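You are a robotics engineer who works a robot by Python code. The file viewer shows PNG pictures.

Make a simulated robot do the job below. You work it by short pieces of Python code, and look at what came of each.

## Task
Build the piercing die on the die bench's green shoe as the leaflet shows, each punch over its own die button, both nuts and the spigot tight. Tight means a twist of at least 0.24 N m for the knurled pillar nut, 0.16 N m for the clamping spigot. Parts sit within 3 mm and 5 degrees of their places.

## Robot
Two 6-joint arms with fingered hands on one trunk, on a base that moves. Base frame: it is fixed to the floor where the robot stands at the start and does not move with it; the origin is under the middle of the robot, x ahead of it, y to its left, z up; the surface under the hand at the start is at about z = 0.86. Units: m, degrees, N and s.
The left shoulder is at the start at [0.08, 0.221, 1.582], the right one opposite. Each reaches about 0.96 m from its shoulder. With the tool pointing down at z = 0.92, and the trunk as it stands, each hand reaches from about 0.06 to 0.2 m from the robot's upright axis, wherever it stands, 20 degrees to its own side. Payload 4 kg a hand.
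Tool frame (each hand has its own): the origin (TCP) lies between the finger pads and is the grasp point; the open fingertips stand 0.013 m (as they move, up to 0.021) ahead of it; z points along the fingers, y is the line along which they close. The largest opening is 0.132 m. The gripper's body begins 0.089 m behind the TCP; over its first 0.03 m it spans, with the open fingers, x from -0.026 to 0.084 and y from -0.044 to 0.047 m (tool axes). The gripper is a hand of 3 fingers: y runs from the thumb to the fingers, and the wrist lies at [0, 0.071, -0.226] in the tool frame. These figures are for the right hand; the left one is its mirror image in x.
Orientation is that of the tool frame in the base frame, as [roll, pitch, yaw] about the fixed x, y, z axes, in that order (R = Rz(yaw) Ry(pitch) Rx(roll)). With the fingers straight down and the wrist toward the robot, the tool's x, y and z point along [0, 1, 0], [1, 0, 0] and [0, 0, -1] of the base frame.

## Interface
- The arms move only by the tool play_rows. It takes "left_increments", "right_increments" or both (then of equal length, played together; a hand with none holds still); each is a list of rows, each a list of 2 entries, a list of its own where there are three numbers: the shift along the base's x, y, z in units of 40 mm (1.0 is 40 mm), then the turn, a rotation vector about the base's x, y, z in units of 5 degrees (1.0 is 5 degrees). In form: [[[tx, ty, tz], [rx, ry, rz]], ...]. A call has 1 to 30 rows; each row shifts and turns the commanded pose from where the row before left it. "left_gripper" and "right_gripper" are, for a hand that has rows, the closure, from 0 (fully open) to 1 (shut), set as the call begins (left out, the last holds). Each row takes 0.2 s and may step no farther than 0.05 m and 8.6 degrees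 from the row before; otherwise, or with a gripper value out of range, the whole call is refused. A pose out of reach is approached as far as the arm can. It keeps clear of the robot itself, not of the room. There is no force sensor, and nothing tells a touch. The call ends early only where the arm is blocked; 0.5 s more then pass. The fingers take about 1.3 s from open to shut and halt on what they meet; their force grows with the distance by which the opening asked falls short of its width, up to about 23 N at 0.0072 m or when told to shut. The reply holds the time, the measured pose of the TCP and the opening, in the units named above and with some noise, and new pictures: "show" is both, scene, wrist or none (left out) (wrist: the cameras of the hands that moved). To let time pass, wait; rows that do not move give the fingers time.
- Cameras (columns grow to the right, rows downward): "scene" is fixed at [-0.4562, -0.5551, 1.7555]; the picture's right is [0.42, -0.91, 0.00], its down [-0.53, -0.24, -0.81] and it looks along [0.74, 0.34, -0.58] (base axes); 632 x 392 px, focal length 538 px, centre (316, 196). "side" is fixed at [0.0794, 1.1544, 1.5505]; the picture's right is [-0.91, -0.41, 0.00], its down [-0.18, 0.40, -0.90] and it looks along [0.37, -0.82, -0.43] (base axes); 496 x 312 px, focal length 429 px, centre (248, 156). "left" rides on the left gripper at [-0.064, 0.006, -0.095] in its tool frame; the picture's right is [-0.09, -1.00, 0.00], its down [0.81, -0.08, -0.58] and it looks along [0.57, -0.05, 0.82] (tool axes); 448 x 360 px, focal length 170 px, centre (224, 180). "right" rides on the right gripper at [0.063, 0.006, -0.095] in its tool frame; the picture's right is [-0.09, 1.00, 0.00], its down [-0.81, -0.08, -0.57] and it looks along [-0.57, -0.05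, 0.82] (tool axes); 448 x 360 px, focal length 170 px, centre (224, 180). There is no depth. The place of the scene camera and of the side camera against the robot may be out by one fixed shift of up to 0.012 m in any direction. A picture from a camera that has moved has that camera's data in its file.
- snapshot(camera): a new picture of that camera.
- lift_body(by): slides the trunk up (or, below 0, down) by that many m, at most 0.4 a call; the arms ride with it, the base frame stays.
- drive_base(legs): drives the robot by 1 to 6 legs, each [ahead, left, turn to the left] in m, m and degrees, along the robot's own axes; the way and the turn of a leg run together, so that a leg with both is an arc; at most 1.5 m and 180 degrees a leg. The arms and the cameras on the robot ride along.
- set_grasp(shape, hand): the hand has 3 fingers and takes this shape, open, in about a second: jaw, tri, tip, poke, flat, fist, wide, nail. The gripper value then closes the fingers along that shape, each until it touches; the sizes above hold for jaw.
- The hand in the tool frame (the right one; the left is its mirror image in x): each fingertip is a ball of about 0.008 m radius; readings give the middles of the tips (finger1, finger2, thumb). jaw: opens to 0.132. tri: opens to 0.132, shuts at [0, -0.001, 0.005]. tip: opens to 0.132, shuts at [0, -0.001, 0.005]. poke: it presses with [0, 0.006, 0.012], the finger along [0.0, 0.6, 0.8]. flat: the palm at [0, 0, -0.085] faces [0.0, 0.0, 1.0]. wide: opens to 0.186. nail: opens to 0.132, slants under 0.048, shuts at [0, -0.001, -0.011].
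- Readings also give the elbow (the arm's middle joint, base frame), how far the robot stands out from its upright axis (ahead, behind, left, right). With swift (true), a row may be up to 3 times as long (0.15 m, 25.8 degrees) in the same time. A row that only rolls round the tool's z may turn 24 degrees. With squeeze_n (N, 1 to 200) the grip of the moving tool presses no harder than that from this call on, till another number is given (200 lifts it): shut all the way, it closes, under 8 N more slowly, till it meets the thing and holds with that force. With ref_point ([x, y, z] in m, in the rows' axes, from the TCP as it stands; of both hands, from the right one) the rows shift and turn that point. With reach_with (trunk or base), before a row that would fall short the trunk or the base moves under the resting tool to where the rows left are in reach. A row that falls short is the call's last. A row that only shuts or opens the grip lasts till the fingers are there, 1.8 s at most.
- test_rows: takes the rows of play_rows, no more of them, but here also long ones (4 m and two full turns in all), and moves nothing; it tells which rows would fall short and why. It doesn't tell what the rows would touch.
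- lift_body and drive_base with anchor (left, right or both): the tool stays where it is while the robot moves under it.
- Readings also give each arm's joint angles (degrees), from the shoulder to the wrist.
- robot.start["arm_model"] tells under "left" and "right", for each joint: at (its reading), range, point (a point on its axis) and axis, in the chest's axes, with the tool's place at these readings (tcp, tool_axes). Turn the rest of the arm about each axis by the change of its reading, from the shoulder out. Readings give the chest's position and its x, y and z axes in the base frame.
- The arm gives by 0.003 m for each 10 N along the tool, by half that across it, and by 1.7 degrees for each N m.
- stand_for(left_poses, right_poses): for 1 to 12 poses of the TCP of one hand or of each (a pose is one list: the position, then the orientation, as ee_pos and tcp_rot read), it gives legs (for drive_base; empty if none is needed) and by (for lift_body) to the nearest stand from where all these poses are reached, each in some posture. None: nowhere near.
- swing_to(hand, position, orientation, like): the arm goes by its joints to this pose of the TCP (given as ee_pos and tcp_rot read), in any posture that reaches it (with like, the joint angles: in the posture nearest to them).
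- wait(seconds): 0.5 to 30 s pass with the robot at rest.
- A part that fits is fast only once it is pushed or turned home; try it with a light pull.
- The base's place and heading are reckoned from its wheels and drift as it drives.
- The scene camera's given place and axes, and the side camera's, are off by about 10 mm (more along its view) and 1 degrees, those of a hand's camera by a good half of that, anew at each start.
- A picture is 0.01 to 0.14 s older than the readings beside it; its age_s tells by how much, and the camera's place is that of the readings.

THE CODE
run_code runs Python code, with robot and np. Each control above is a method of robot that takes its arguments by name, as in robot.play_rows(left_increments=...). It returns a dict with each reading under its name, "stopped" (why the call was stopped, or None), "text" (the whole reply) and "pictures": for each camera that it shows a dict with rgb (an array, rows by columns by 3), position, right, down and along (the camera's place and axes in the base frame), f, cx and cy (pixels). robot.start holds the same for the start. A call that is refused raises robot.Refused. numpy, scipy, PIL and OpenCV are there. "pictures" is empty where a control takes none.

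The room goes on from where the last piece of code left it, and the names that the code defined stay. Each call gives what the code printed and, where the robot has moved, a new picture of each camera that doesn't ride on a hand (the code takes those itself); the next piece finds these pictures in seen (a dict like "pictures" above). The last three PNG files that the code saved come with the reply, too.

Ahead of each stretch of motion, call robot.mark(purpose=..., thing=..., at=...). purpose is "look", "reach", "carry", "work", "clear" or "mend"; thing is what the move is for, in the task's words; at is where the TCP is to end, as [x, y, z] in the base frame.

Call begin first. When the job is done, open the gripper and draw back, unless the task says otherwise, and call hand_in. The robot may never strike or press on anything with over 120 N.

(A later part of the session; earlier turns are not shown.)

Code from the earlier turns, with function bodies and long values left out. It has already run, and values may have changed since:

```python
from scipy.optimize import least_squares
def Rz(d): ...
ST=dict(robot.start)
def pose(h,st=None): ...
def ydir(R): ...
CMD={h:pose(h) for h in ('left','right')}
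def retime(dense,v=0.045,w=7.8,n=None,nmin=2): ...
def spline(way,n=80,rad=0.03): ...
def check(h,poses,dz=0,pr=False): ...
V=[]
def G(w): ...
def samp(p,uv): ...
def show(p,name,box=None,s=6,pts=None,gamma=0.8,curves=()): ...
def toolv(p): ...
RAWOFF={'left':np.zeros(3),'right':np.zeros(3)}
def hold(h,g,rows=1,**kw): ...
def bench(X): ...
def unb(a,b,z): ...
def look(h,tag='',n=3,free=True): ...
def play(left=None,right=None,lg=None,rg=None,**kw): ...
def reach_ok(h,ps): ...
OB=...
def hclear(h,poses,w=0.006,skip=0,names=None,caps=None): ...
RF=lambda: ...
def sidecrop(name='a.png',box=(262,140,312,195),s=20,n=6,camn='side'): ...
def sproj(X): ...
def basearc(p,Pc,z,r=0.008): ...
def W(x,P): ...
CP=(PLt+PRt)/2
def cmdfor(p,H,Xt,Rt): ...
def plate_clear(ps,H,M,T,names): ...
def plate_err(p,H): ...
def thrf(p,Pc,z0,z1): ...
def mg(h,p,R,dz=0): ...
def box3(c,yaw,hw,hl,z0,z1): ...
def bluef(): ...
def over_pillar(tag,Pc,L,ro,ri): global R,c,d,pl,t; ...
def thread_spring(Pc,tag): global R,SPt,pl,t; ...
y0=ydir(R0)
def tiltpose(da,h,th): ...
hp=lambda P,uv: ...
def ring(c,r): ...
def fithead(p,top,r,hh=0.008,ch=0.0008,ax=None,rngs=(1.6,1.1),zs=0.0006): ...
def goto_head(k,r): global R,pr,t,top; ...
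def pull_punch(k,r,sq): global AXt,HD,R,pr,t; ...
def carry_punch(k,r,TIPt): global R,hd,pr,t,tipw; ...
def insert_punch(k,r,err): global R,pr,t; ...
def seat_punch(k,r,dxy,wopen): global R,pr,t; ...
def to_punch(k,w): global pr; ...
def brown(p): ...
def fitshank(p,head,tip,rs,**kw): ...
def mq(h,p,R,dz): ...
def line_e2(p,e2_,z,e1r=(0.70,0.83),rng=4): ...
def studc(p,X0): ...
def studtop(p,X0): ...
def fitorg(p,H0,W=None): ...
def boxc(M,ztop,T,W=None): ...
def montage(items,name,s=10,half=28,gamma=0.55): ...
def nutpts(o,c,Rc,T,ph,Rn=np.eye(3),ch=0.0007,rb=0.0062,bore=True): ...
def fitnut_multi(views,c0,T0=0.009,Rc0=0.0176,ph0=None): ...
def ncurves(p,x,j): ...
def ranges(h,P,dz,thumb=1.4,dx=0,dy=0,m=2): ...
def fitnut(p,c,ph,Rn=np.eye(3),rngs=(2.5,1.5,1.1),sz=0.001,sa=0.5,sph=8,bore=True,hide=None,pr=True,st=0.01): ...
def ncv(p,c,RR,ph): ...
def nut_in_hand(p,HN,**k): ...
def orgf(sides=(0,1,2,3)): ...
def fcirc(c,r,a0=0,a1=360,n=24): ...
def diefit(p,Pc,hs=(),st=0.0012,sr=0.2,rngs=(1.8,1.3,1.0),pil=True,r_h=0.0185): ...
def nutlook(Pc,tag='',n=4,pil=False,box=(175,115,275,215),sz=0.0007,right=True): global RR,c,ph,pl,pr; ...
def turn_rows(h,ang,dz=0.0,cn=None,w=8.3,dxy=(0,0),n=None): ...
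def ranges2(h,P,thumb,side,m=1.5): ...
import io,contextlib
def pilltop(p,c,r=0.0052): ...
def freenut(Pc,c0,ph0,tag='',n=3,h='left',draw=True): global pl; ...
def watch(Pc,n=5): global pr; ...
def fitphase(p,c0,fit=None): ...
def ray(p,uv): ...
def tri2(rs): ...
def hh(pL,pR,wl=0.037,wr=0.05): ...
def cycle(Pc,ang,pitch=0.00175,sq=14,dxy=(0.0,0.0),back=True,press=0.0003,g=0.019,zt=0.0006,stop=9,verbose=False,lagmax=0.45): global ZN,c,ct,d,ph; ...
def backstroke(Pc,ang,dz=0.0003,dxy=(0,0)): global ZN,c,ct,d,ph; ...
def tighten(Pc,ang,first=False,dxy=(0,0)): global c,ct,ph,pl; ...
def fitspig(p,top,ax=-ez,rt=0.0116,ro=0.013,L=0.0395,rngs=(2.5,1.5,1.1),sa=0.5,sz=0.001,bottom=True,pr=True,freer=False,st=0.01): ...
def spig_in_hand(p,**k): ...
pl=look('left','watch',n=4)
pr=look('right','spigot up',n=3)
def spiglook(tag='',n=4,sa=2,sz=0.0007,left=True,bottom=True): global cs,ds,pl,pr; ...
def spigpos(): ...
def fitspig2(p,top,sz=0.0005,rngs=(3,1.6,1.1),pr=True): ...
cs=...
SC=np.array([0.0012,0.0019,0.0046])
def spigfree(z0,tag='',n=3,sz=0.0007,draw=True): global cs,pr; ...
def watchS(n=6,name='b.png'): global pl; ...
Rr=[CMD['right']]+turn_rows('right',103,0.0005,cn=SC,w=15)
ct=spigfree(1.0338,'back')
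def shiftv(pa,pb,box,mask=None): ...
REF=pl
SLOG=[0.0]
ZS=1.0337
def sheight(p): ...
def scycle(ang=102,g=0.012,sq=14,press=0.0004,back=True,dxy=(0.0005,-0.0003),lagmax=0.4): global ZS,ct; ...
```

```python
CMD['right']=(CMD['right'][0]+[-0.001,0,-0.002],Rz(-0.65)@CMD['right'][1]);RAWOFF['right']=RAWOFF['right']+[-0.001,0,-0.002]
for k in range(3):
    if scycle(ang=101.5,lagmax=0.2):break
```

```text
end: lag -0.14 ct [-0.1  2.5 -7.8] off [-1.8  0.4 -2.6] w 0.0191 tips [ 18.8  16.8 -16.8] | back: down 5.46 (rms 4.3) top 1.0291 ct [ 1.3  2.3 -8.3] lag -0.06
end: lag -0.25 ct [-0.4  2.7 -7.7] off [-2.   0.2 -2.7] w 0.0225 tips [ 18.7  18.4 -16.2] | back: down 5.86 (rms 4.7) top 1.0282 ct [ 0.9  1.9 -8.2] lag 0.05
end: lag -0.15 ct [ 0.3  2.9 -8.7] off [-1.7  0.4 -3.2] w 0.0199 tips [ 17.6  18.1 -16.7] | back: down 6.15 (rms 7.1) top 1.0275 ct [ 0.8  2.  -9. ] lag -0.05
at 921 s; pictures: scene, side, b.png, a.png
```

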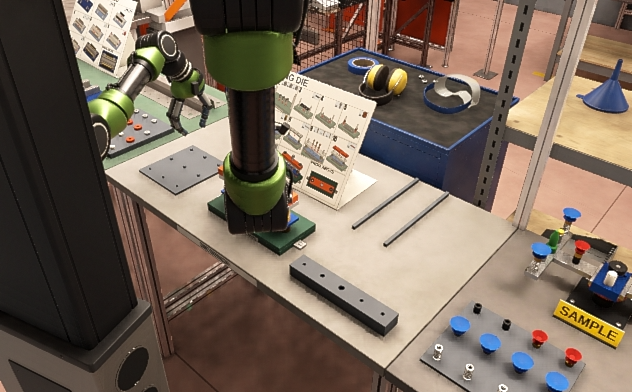

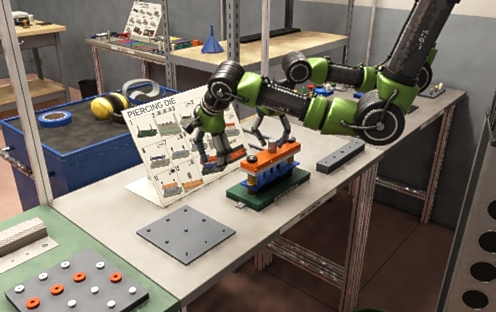

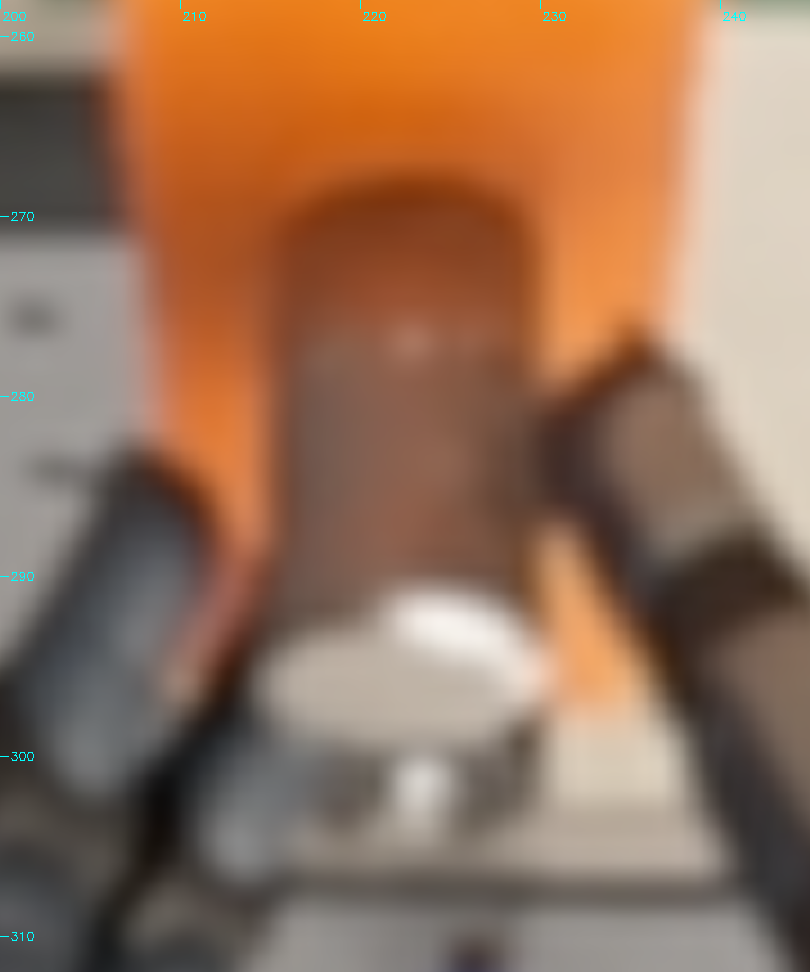

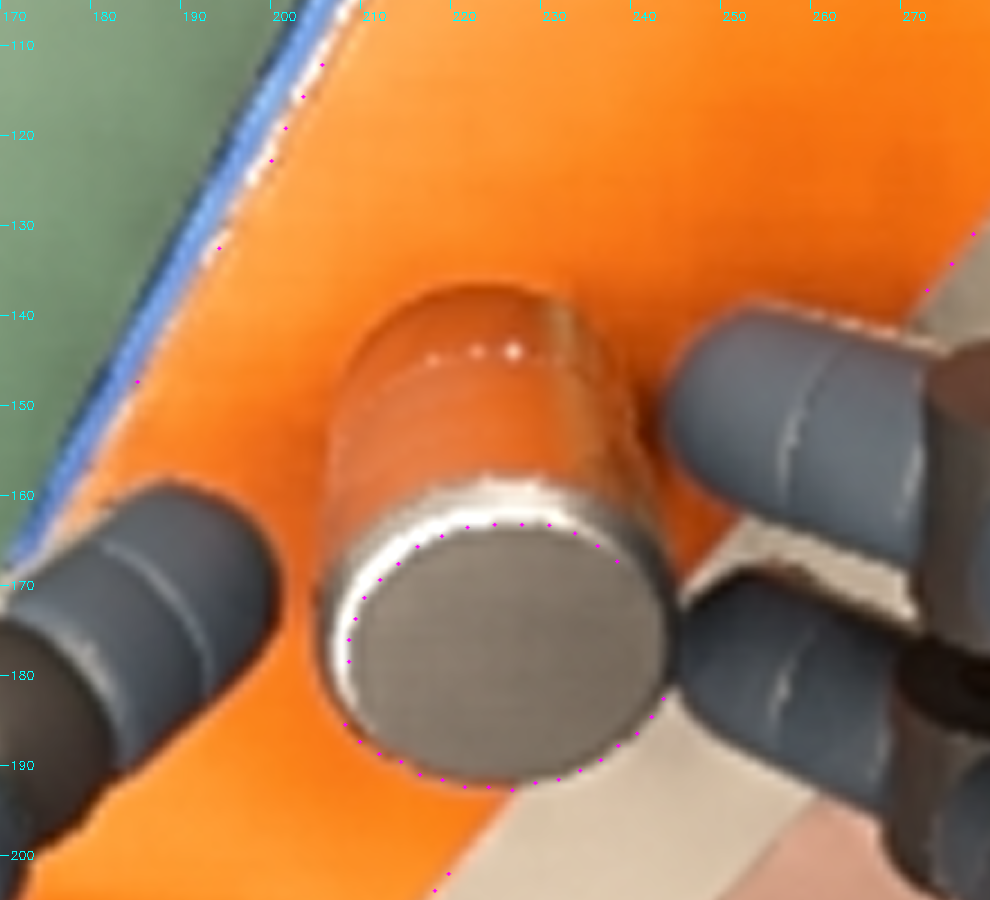

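```python
def stight(ang,first=False,g=0.011):
    global ct
    h='right';Rr=([CMD[h]] if first else [])+turn_rows(h,-ang,-0.0001,cn=SC,w=6,dxy=np.array([0.0,-0.0003])*ang/100);assert check(h,Rr)>1
    play(right=Rr,rg=G(g) if first else None,squeeze_n=200)
    ct=spigfree(1.0272,'tighten',n=3,sz=0.0004);lag=(ydir(pose(h)[1])-ydir(CMD[h][1])+180)%360-180
    print('>>> lag %.2f'%lag);return lag
lag=stight(34,True)
if lag<0.5:lag=stight(30)
```

```text
right t=923.9 pos [0.4978 0.0389 1.0184] err mm [-2.1 -0.4 -4.6] deg [ 0.34 -0.05  0.84] w 0.0189 q [ -37.3   10.5   90.6  -28.2  -76.5 -130.2] chest z 1.5818
view 427 right tool [0.4979 0.0386 1.0192] ydir 168.08 tilt 2.92 off cmd mm [-1.94 -0.67 -3.88] deg [ 0.24 -0.01  0.74]
fitview d mm [ 0.64 -0.66 -0.6 ] +- [0.3  0.78 0.28] deg [-0.    0.26 -0.05] | per feat (n,mean,med): [(60, -0.05, 0.12), (47, -0.03, 0.13), (2, -0.42, 0.42), (54, -0.05, 0.13), (6, 0.09, 0.12), (43, 0.01, 0.13)]
spigot2 [0.4974 0.0383 1.0272] tool [-0.1  1.3 -8.7] vs stud [0.5 0.1] [(10, 0.46), (17, 0.1)]
tool-cmd [-1.7 -1.3 -4.5] lag 0.70 w 0.0189 [[12.0, 15.6, 4.4], [-12.1, 17.1, 4.1], [0.2, -18.7, 2.8]]
>>> lag 0.86
at 924 s; pictures: scene, side, a.png
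```

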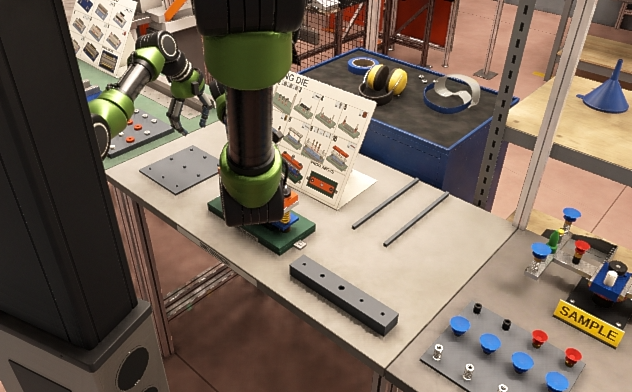

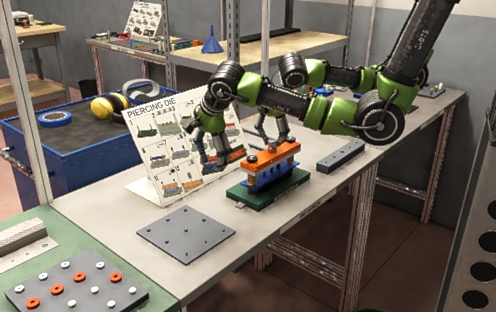

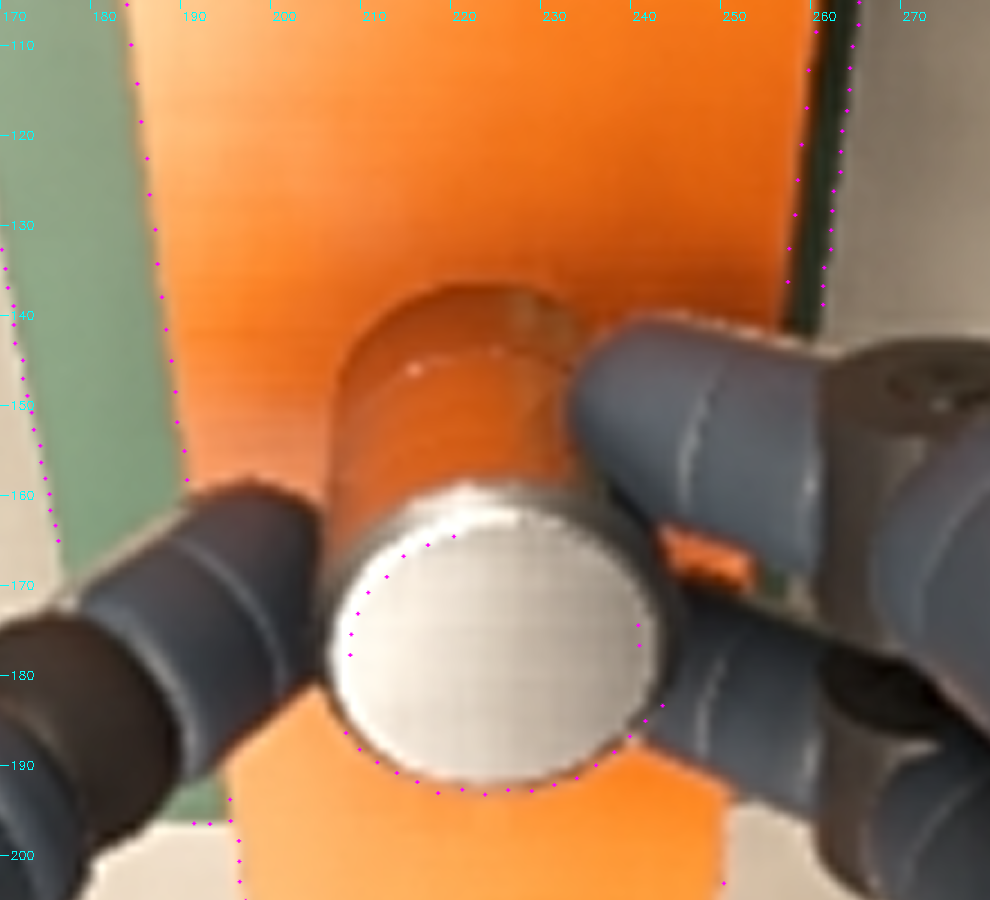

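```python
import inspect
robot.mark(purpose='work',thing='clamping spigot',at=[0.498,0.039,1.019])
pl0=watchS(name='c.png');print('h before',sheight(pl0))
lag=stight(12)
pl=watchS();print('h after',sheight(pl))
print(ST['right_tcp_rot'],ydir(CMD['right'][1]),ST['right_grip_width'])
```

```text
view 428 left tool [0.5729 0.2767 1.0442] ydir 158.08 tilt 1.52 off cmd mm [ 0.63  0.19 -0.79] deg [-0.19  0.19  0.08]
h before (np.float64(6.129873432178614), np.float64(14.58094401338476))
right t=925.1 pos [0.4972 0.0363 1.0185] err mm [-2.8 -2.4 -4.4] deg [-0.12 -0.14  0.74] w 0.0199 q [ -38.1   12.1   88.5  -32.9  -82.5 -119. ] chest z 1.5825
view 429 right tool [0.4981 0.037  1.0192] ydir 156.12 tilt 2.74 off cmd mm [-1.81 -1.75 -3.75] deg [-0.06 -0.15  0.78]
fitview d mm [ 0.6  -0.22 -0.43] +- [0.31 0.79 0.28] deg [0.1  0.22 0.04] | per feat (n,mean,med): [(64, -0.1, 0.14), (49, -0.03, 0.11), (3, -0.42, 0.42), (56, -0.08, 0.24), (6, -0.01, 0.2), (37, 0.0, 0.13)]
spigot2 [0.4976 0.0387 1.0272] tool [-1.3  1.8 -8.4] vs stud [0.6 0.6] [(3, 0.81), (16, 0.1)]
tool-cmd [-1.6 -1.8 -4.2] lag 0.82 w 0.0199 [[11.6, 15.2, 4.6], [-11.8, 19.1, 5.4], [0.2, -18.7, 2.8]]
>>> lag 0.74
view 430 left tool [0.573  0.2773 1.0442] ydir 158.06 tilt 1.53 off cmd mm [ 0.73  0.74 -0.79] deg [-0.24  0.2   0.07]
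h after (np.float64(6.4308829816415995), np.float64(16.41063101289418))
[177.3, -0.5, -113.9] 155.33716226959612 0.0199
at 925 s; pictures: scene, side, c.png, a.png, b.png
```

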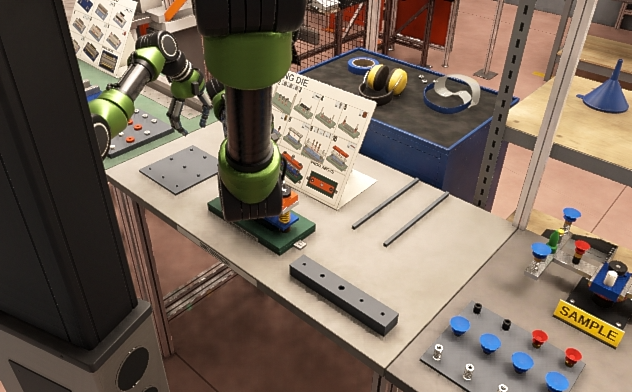

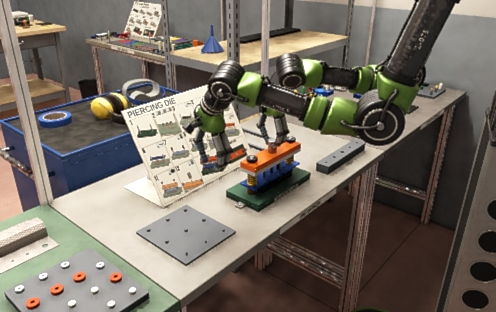

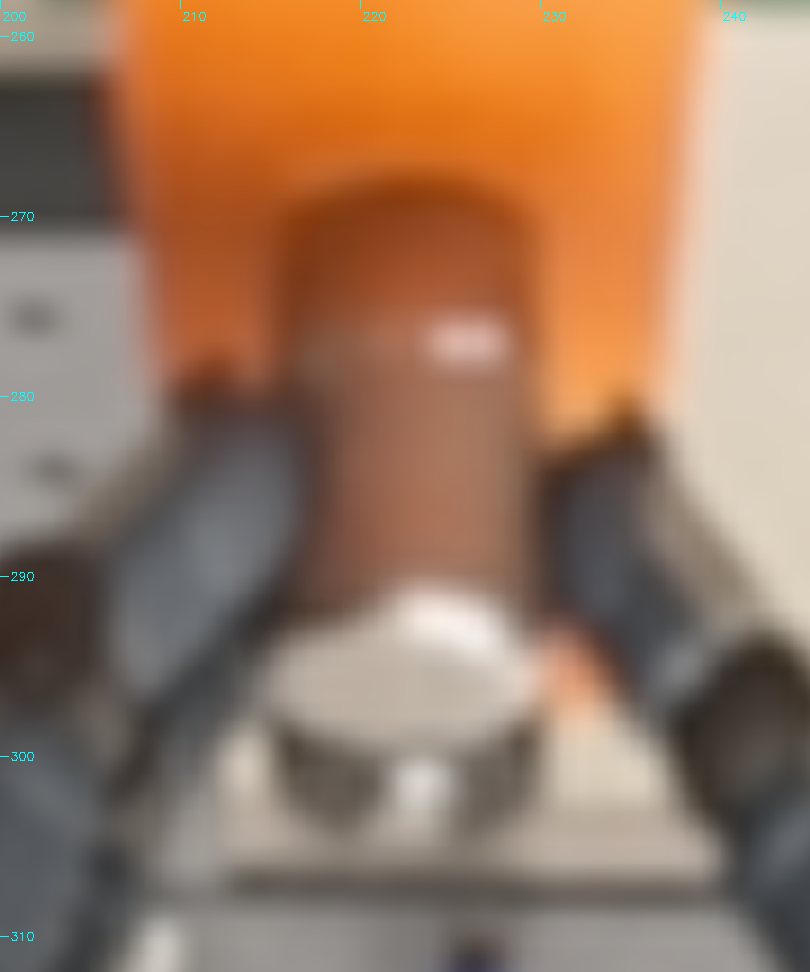

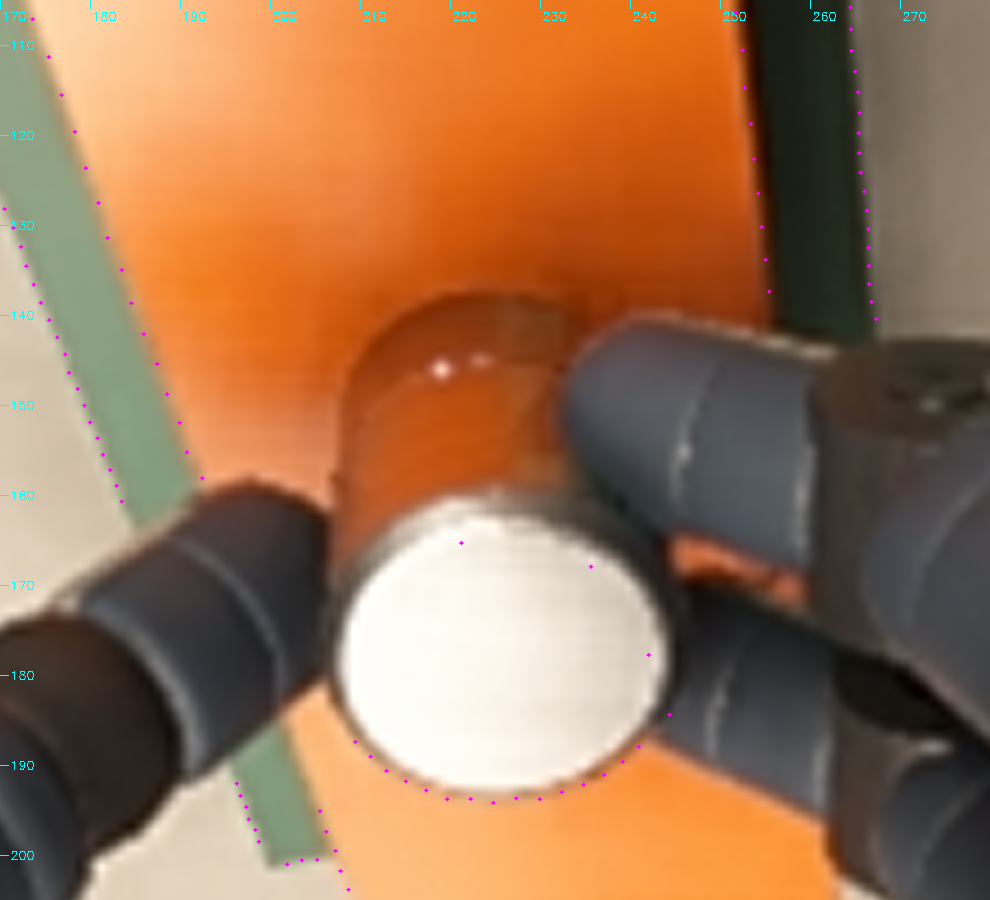

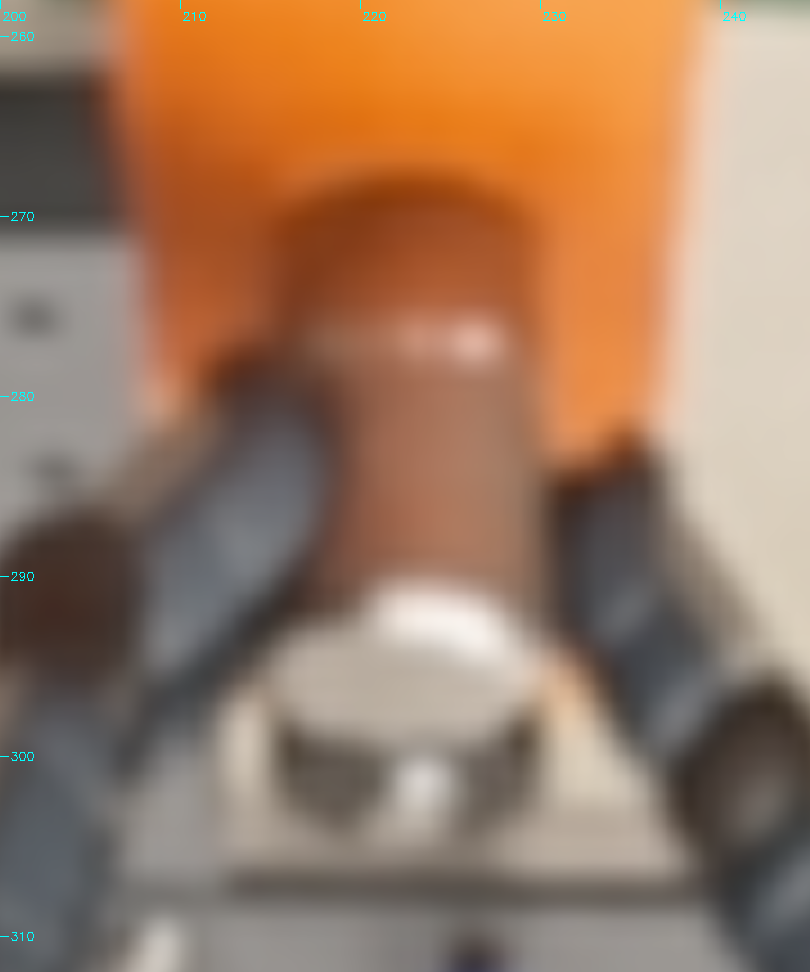

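```python
robot.mark(purpose='clear',thing='clamping spigot',at=[0.498,0.037,1.019])
def yawavg(h,n=6):
    ys=[]
    for i in range(n):
        s=robot.snapshot(camera=h)
        r=s[h+'_tcp_rot'];ys.append(r[2])
    return np.mean(ys),np.std(ys)
y0=yawavg('right');print('before',y0)
hold('right',G(0.040))
y1=yawavg('right');print('after',y1,'spring-back',y1[0]-y0[0])
spigfree(1.0272,'released')
pl=watchS();print('h',sheight(pl))
```

```text
Traceback (most recent call last):
  File "code411", line 8, in <module>
    y0=yawavg('right');print('before',y0)
  File "code411", line 6, in yawavg
    r=s[h+'_tcp_rot'];ys.append(r[2])
      ~^^^^^^^^^^^^^^
KeyError: 'right_tcp_rot'
at 925 s; pictures: none, as the robot has not moved
```

```python
def yawavg(h,n=6):
    p=look(h,'yaw',n=n);t,R=toolv(p);return ydir(R)
y0=yawavg('right');print('before',y0)
robot.mark(purpose='clear',thing='clamping spigot',at=[0.498,0.037,1.019])
hold('right',G(0.040))
y1=yawavg('right');print('after',y1,'spring-back',y1-y0)
spigfree(1.0272,'released')
pl=watchS();print('h',sheight(pl))
```

```text
view 431 right tool [0.4981 0.037  1.0192] ydir 156.12 tilt 2.74 off cmd mm [-1.81 -1.75 -3.75] deg [-0.06 -0.15  0.78]
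before 156.12036734372478
right t=926.5 pos [0.4975 0.0377 1.0201] err mm [-2.5 -1.  -2.8] deg [ 0.01 -0.09  0.04] w 0.0399 q [ -38.2   12.2   88.4  -33.1  -82.9 -118.3] chest z 1.5818
view 432 right tool [0.498 0.038 1.02 ] ydir 155.28 tilt 2.78 off cmd mm [-1.95 -0.76 -2.94] deg [ 0.01 -0.13 -0.07]
after 155.2751134212567 spring-back -0.8452539224680891
view 433 right tool [0.498 0.038 1.02 ] ydir 155.28 tilt 2.78 off cmd mm [-1.95 -0.76 -2.94] deg [ 0.01 -0.13 -0.07]
fitview d mm [ 0.67 -0.65 -0.73] +- [0.3  0.78 0.29] deg [0.03 0.19 0.05] | per feat (n,mean,med): [(69, -0.07, 0.13), (46, -0.01, 0.12), (3, -0.61, 0.65), (57, -0.09, 0.14), (5, 0.13, 0.21), (42, -0.02, 0.13)]
spigot2 [0.4975 0.0384 1.0272] tool [-0.5  1.6 -7.9] vs stud [0.5 0.2] [(6, 0.59), (17, 0.1)]
tool-cmd [-1.6 -1.3 -3.7] lag -0.02 w 0.0399 [[11.4, 28.2, 6.1], [-11.8, 27.7, 5.5], [-0.5, -29.1, 4.6]]
view 434 left tool [0.5726 0.2769 1.0447] ydir 158.15 tilt 1.54 off cmd mm [ 0.33  0.39 -0.34] deg [-0.2   0.21  0.16]
h (np.float64(6.357541183715931), np.float64(16.521090902001376))
at 927 s; pictures: scene, side, a.png, b.png
```

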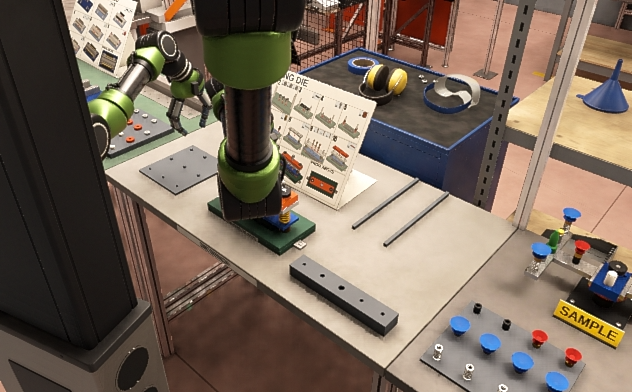

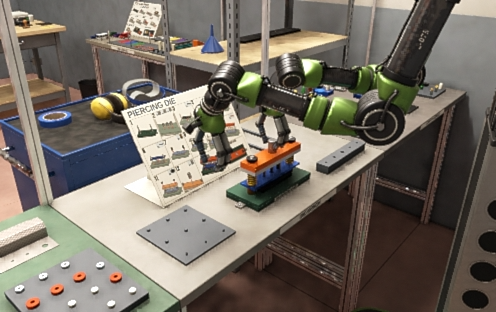

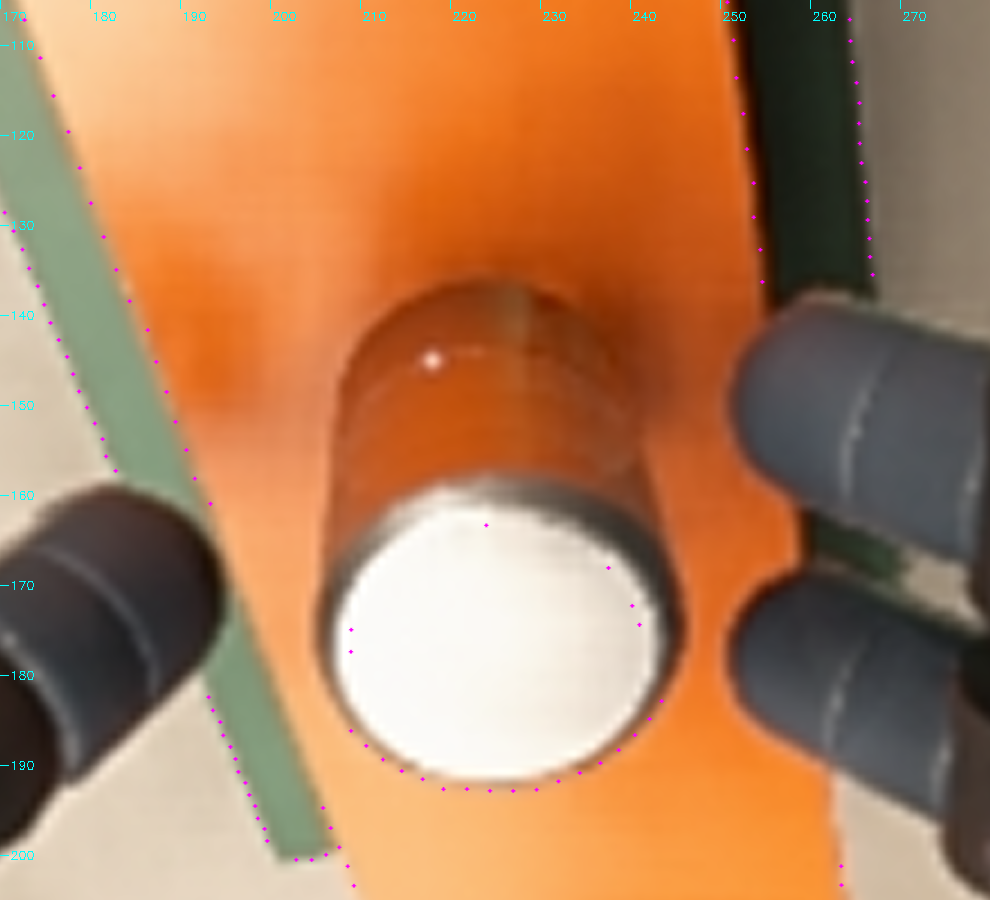

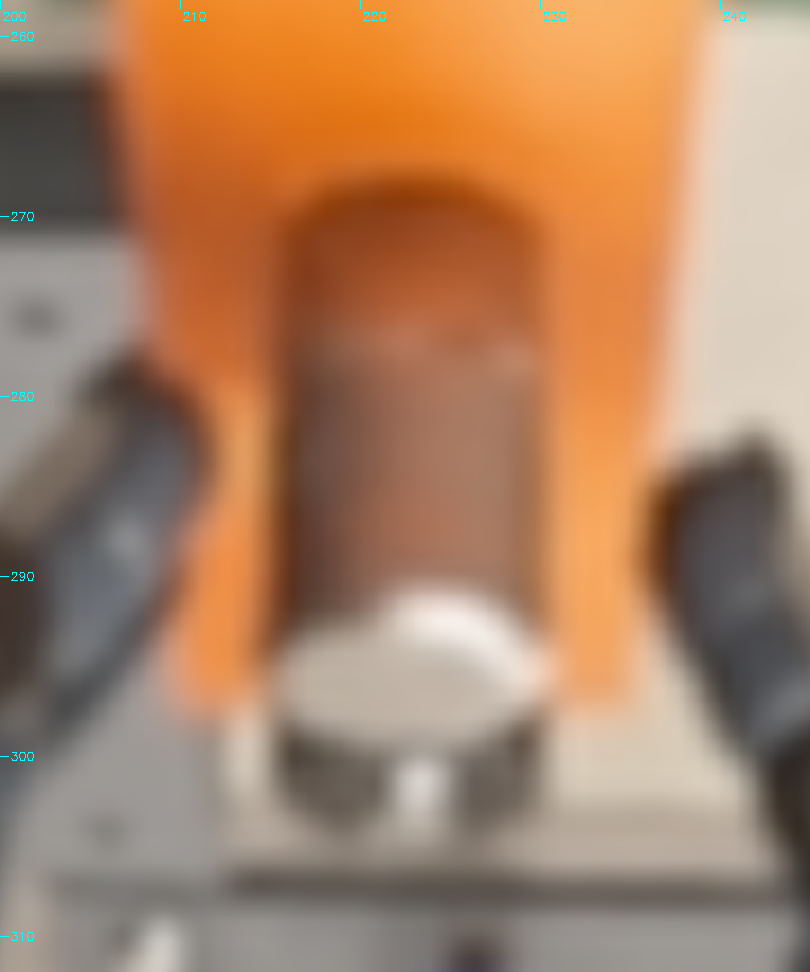

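```python
print(bench(CP), bench(pose('left')[0]), bench(pose('right')[0]))
p0,R0=CMD['right']
e=bench(CP)
end=unb(e[0]-0.02,e[1]-0.19,1.10)
print(end)
Rend=Rz(6)@R0
way=[(p0+[0,0,0.055],R0),(end,Rend)]
ps=retime(spline([CMD['right']]+[(np.array(a,float),b) for a,b in way],rad=0.025),0.035,7.8,None)
for p,R in ps:print(np.round(p,3),round(ydir(R),1))
print(check('right',ps))
print(reach_ok('right',ps))
```

```text
[0.4646 0.1799 1.0042] [0.4677 0.4298 1.045 ] [0.4654 0.1797 1.0201]
[ 0.4227 -0.1381  1.1   ]
[0.5   0.039 1.035] 155.3
[0.5   0.038 1.06 ] 155.4
[0.491 0.017 1.081] 156.1
[ 0.477 -0.013  1.084] 157.1
[ 0.464 -0.044  1.088] 158.1
[ 0.451 -0.074  1.092] 159.2
[ 0.437 -0.104  1.096] 160.2
[ 0.428 -0.127  1.099] 161.0
[ 0.423 -0.138  1.1  ] 161.3
21.82570470411312
True
at 927 s; pictures: scene, side
```

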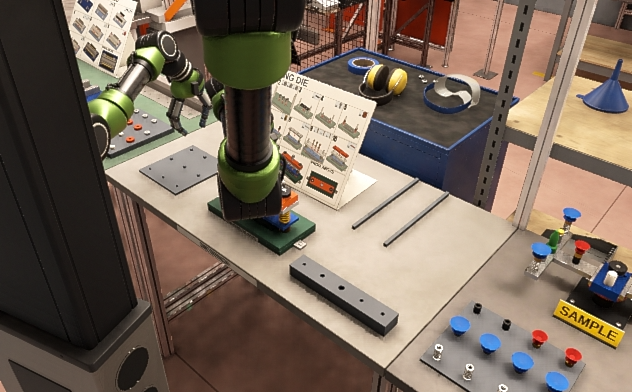

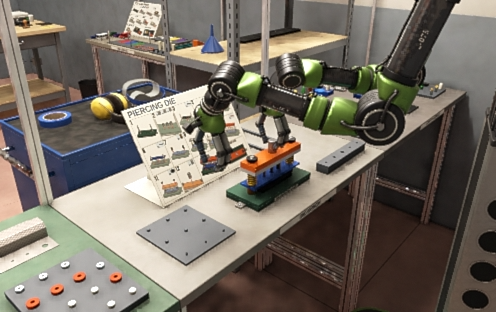

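```python
print(list(OB))
c=hclear('right',ps,w=0.10);print(c)
lf=[v[0] for k,v in c.items() if 'leaf' in k.lower()]
g=G(0.10) if (not lf or min(lf)>15) else G(0.06)
robot.mark(purpose='clear',thing='clamping spigot',at=[float(x) for x in end])
play(right=ps,rg=g)
pr=look('right','final',n=4);pl=look('left','final',n=4)
show(pr,'a.png',(120,170,330,360),5,gamma=0.9)
show(pl,'b.png',(150,190,300,340),6,gamma=0.9)
```

```text
['table', 'block', 'white', 'spigot', 'shoe', 'PR', 'PL', 'blue', 'leaf', 'ret', 'clamp', 'rail', 'rail2', 'orange', 'stud', 'nutL', 'nutR']
{}
right t=928.8 pos [ 0.4205 -0.1402  1.098 ] err mm [-2.2 -2.1 -2. ] deg [ 0.24 -0.37  0.14] w 0.1007 q [ -19.8   -9.5  126.4  -22.2  -86.2 -146.4] chest z 1.582
view 435 right tool [ 0.4202 -0.1399  1.0982] ydir 161.46 tilt 2.64 off cmd mm [-2.55 -1.85 -1.84] deg [ 0.28 -0.35  0.1 ]
view 436 left tool [0.5729 0.2768 1.0441] ydir 158.11 tilt 1.50 off cmd mm [ 0.68  0.24 -0.94] deg [-0.21  0.17  0.12]
at 929 s; pictures: scene, side, a.png, b.png
```

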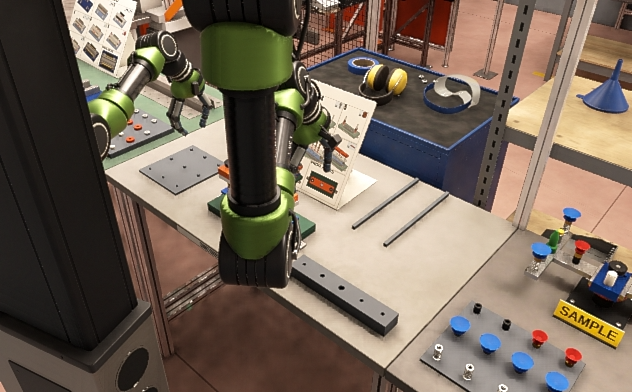

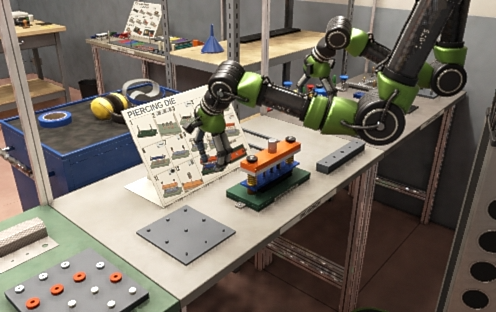

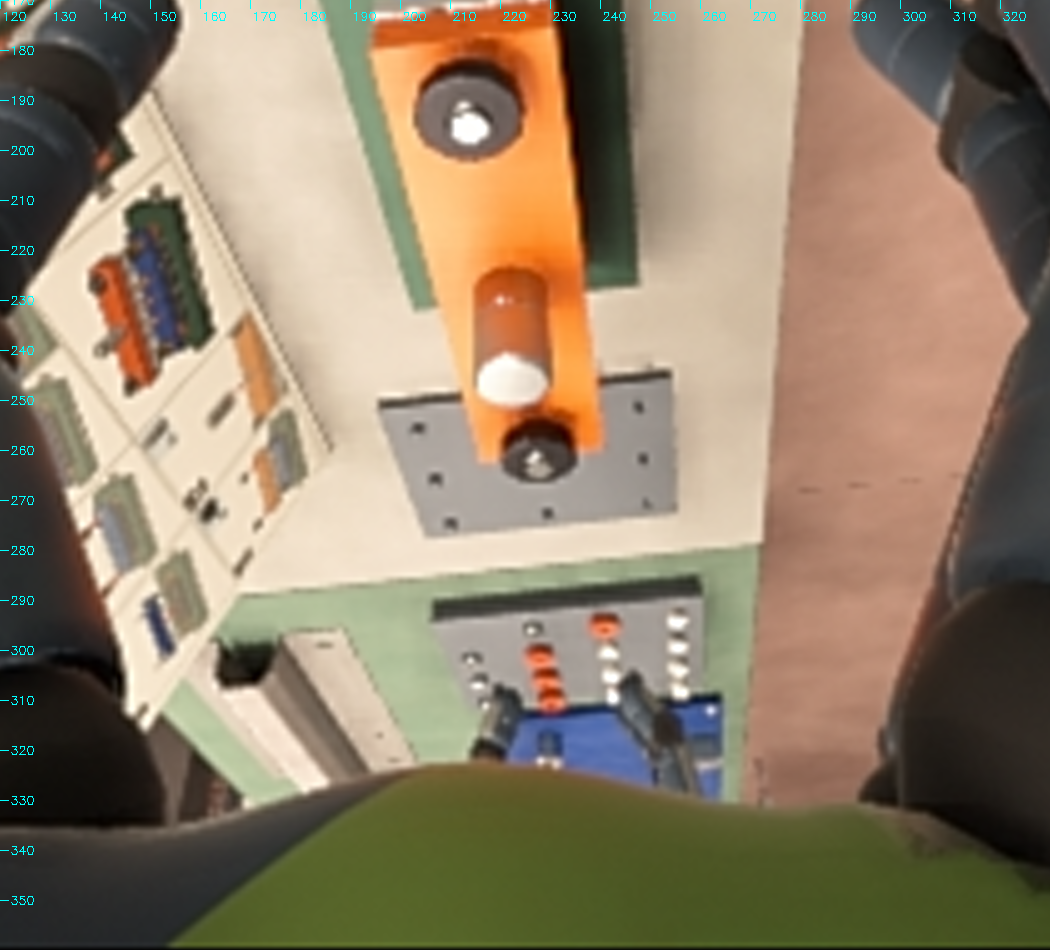

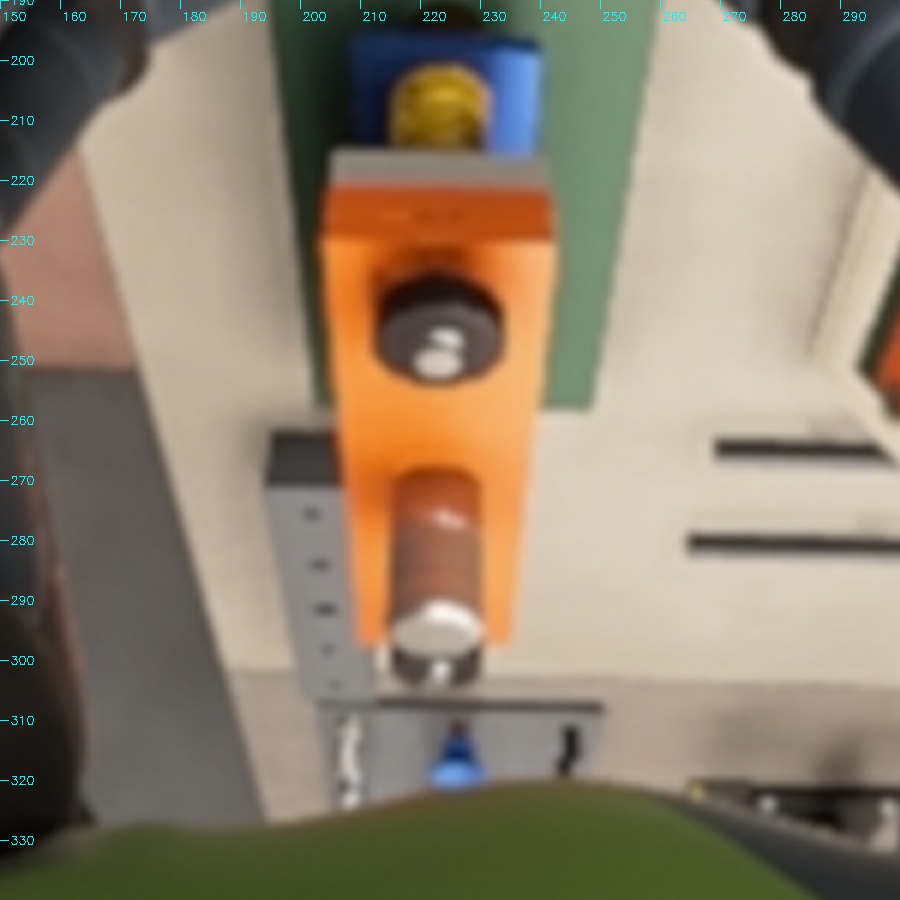

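```python
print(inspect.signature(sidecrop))
sidecrop('a.png',(218,125,318,220),10,8,'side')
sidecrop('b.png',(120,80,260,215),7,8,'side')
show(pr,'c.png',(150,110,290,290),6,gamma=0.85)
```

```text
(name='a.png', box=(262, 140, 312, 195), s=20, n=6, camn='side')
at 929 s; pictures: a.png, b.png, c.png
```

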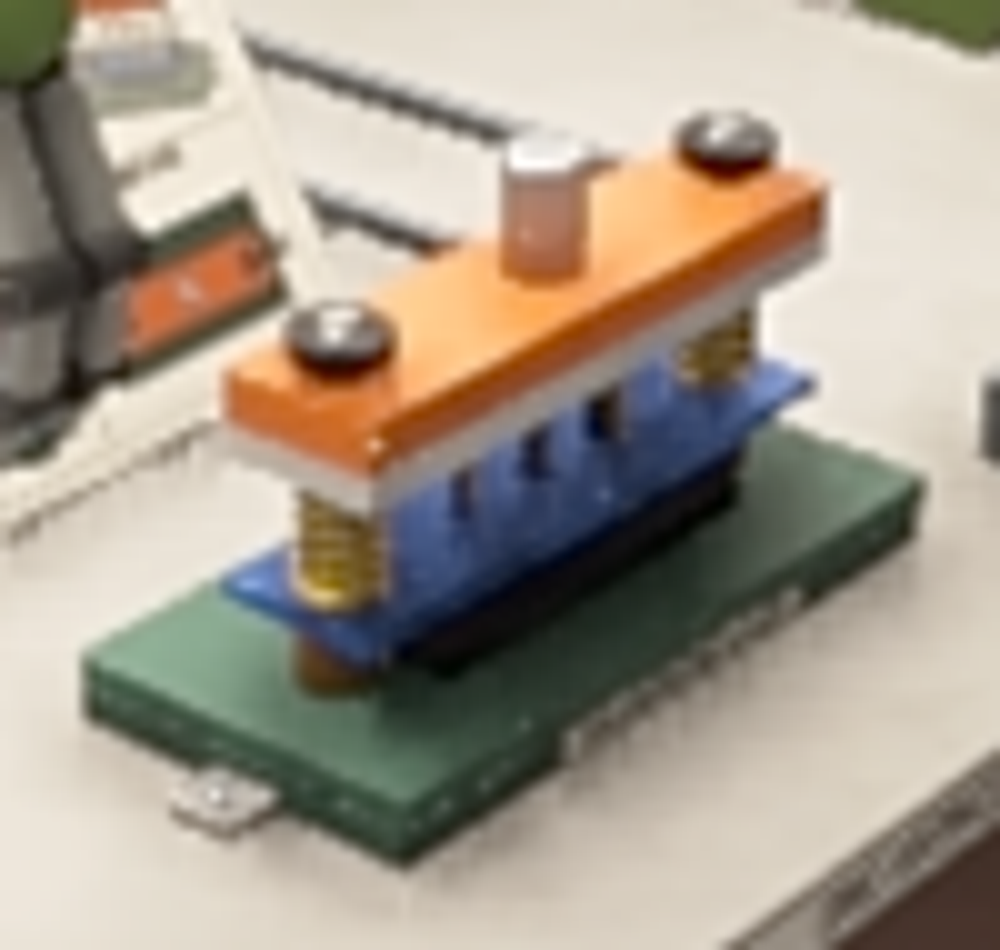

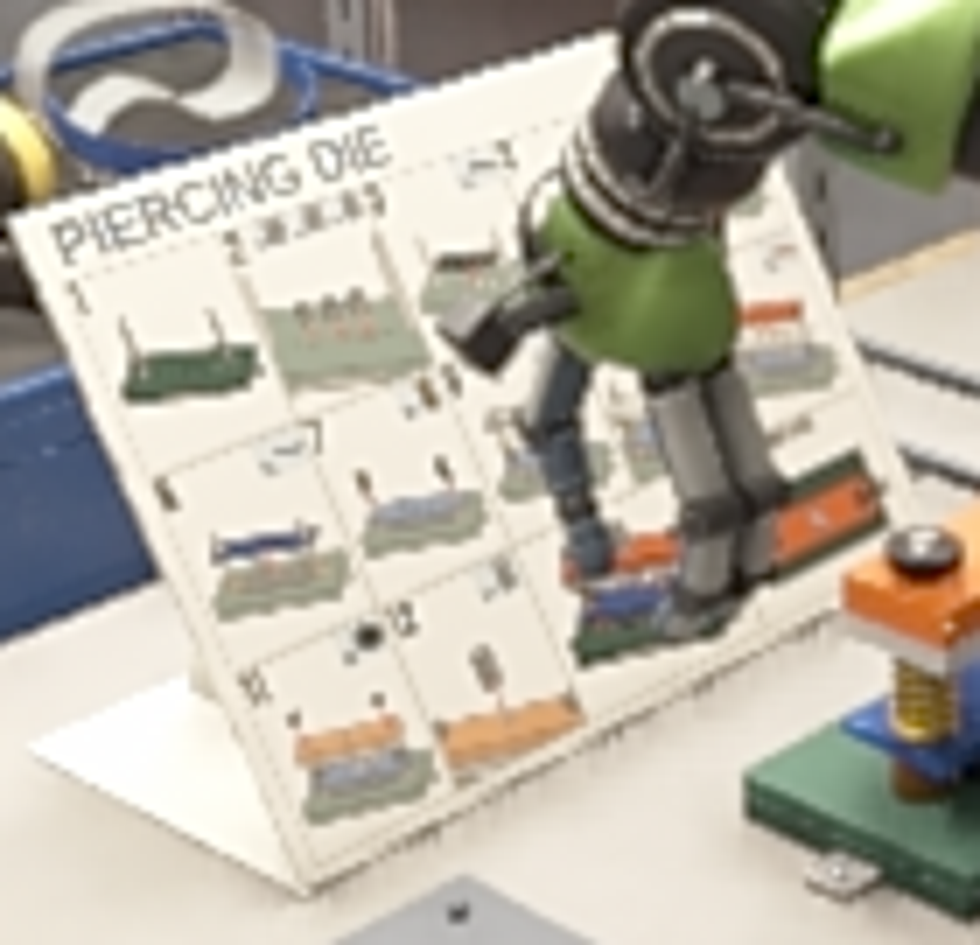

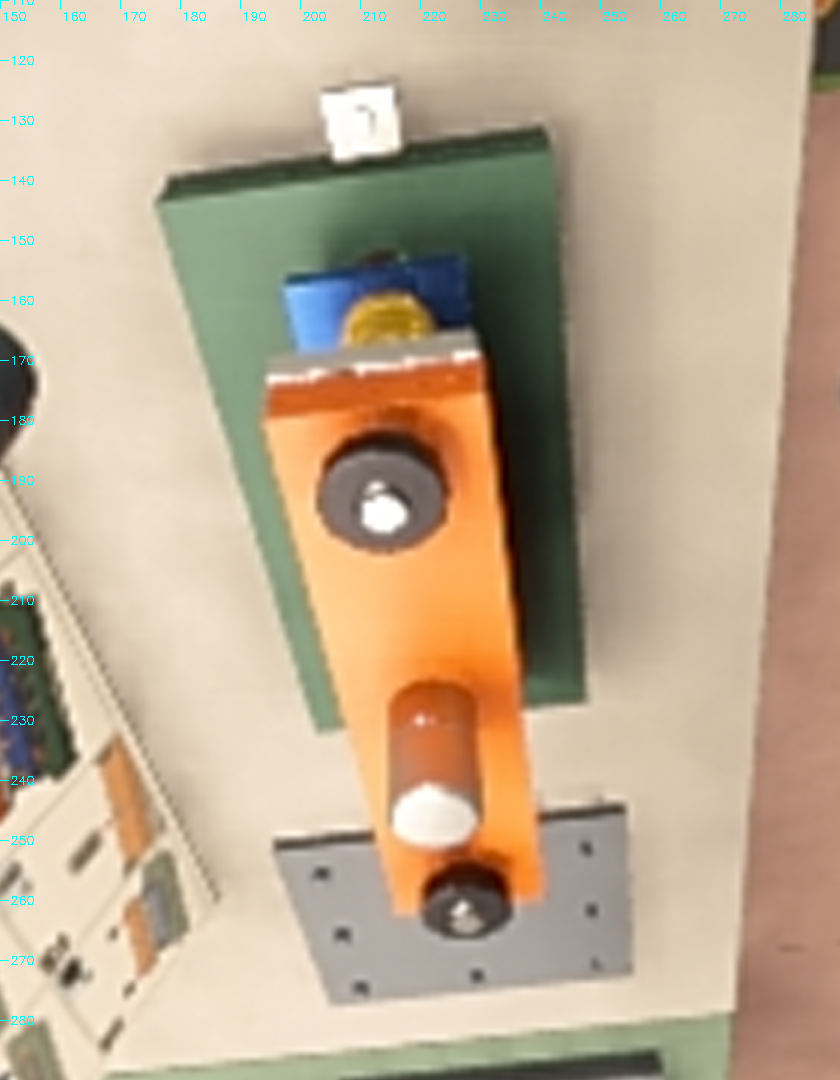

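Request:
hand_in()

```text
Handed in.
```

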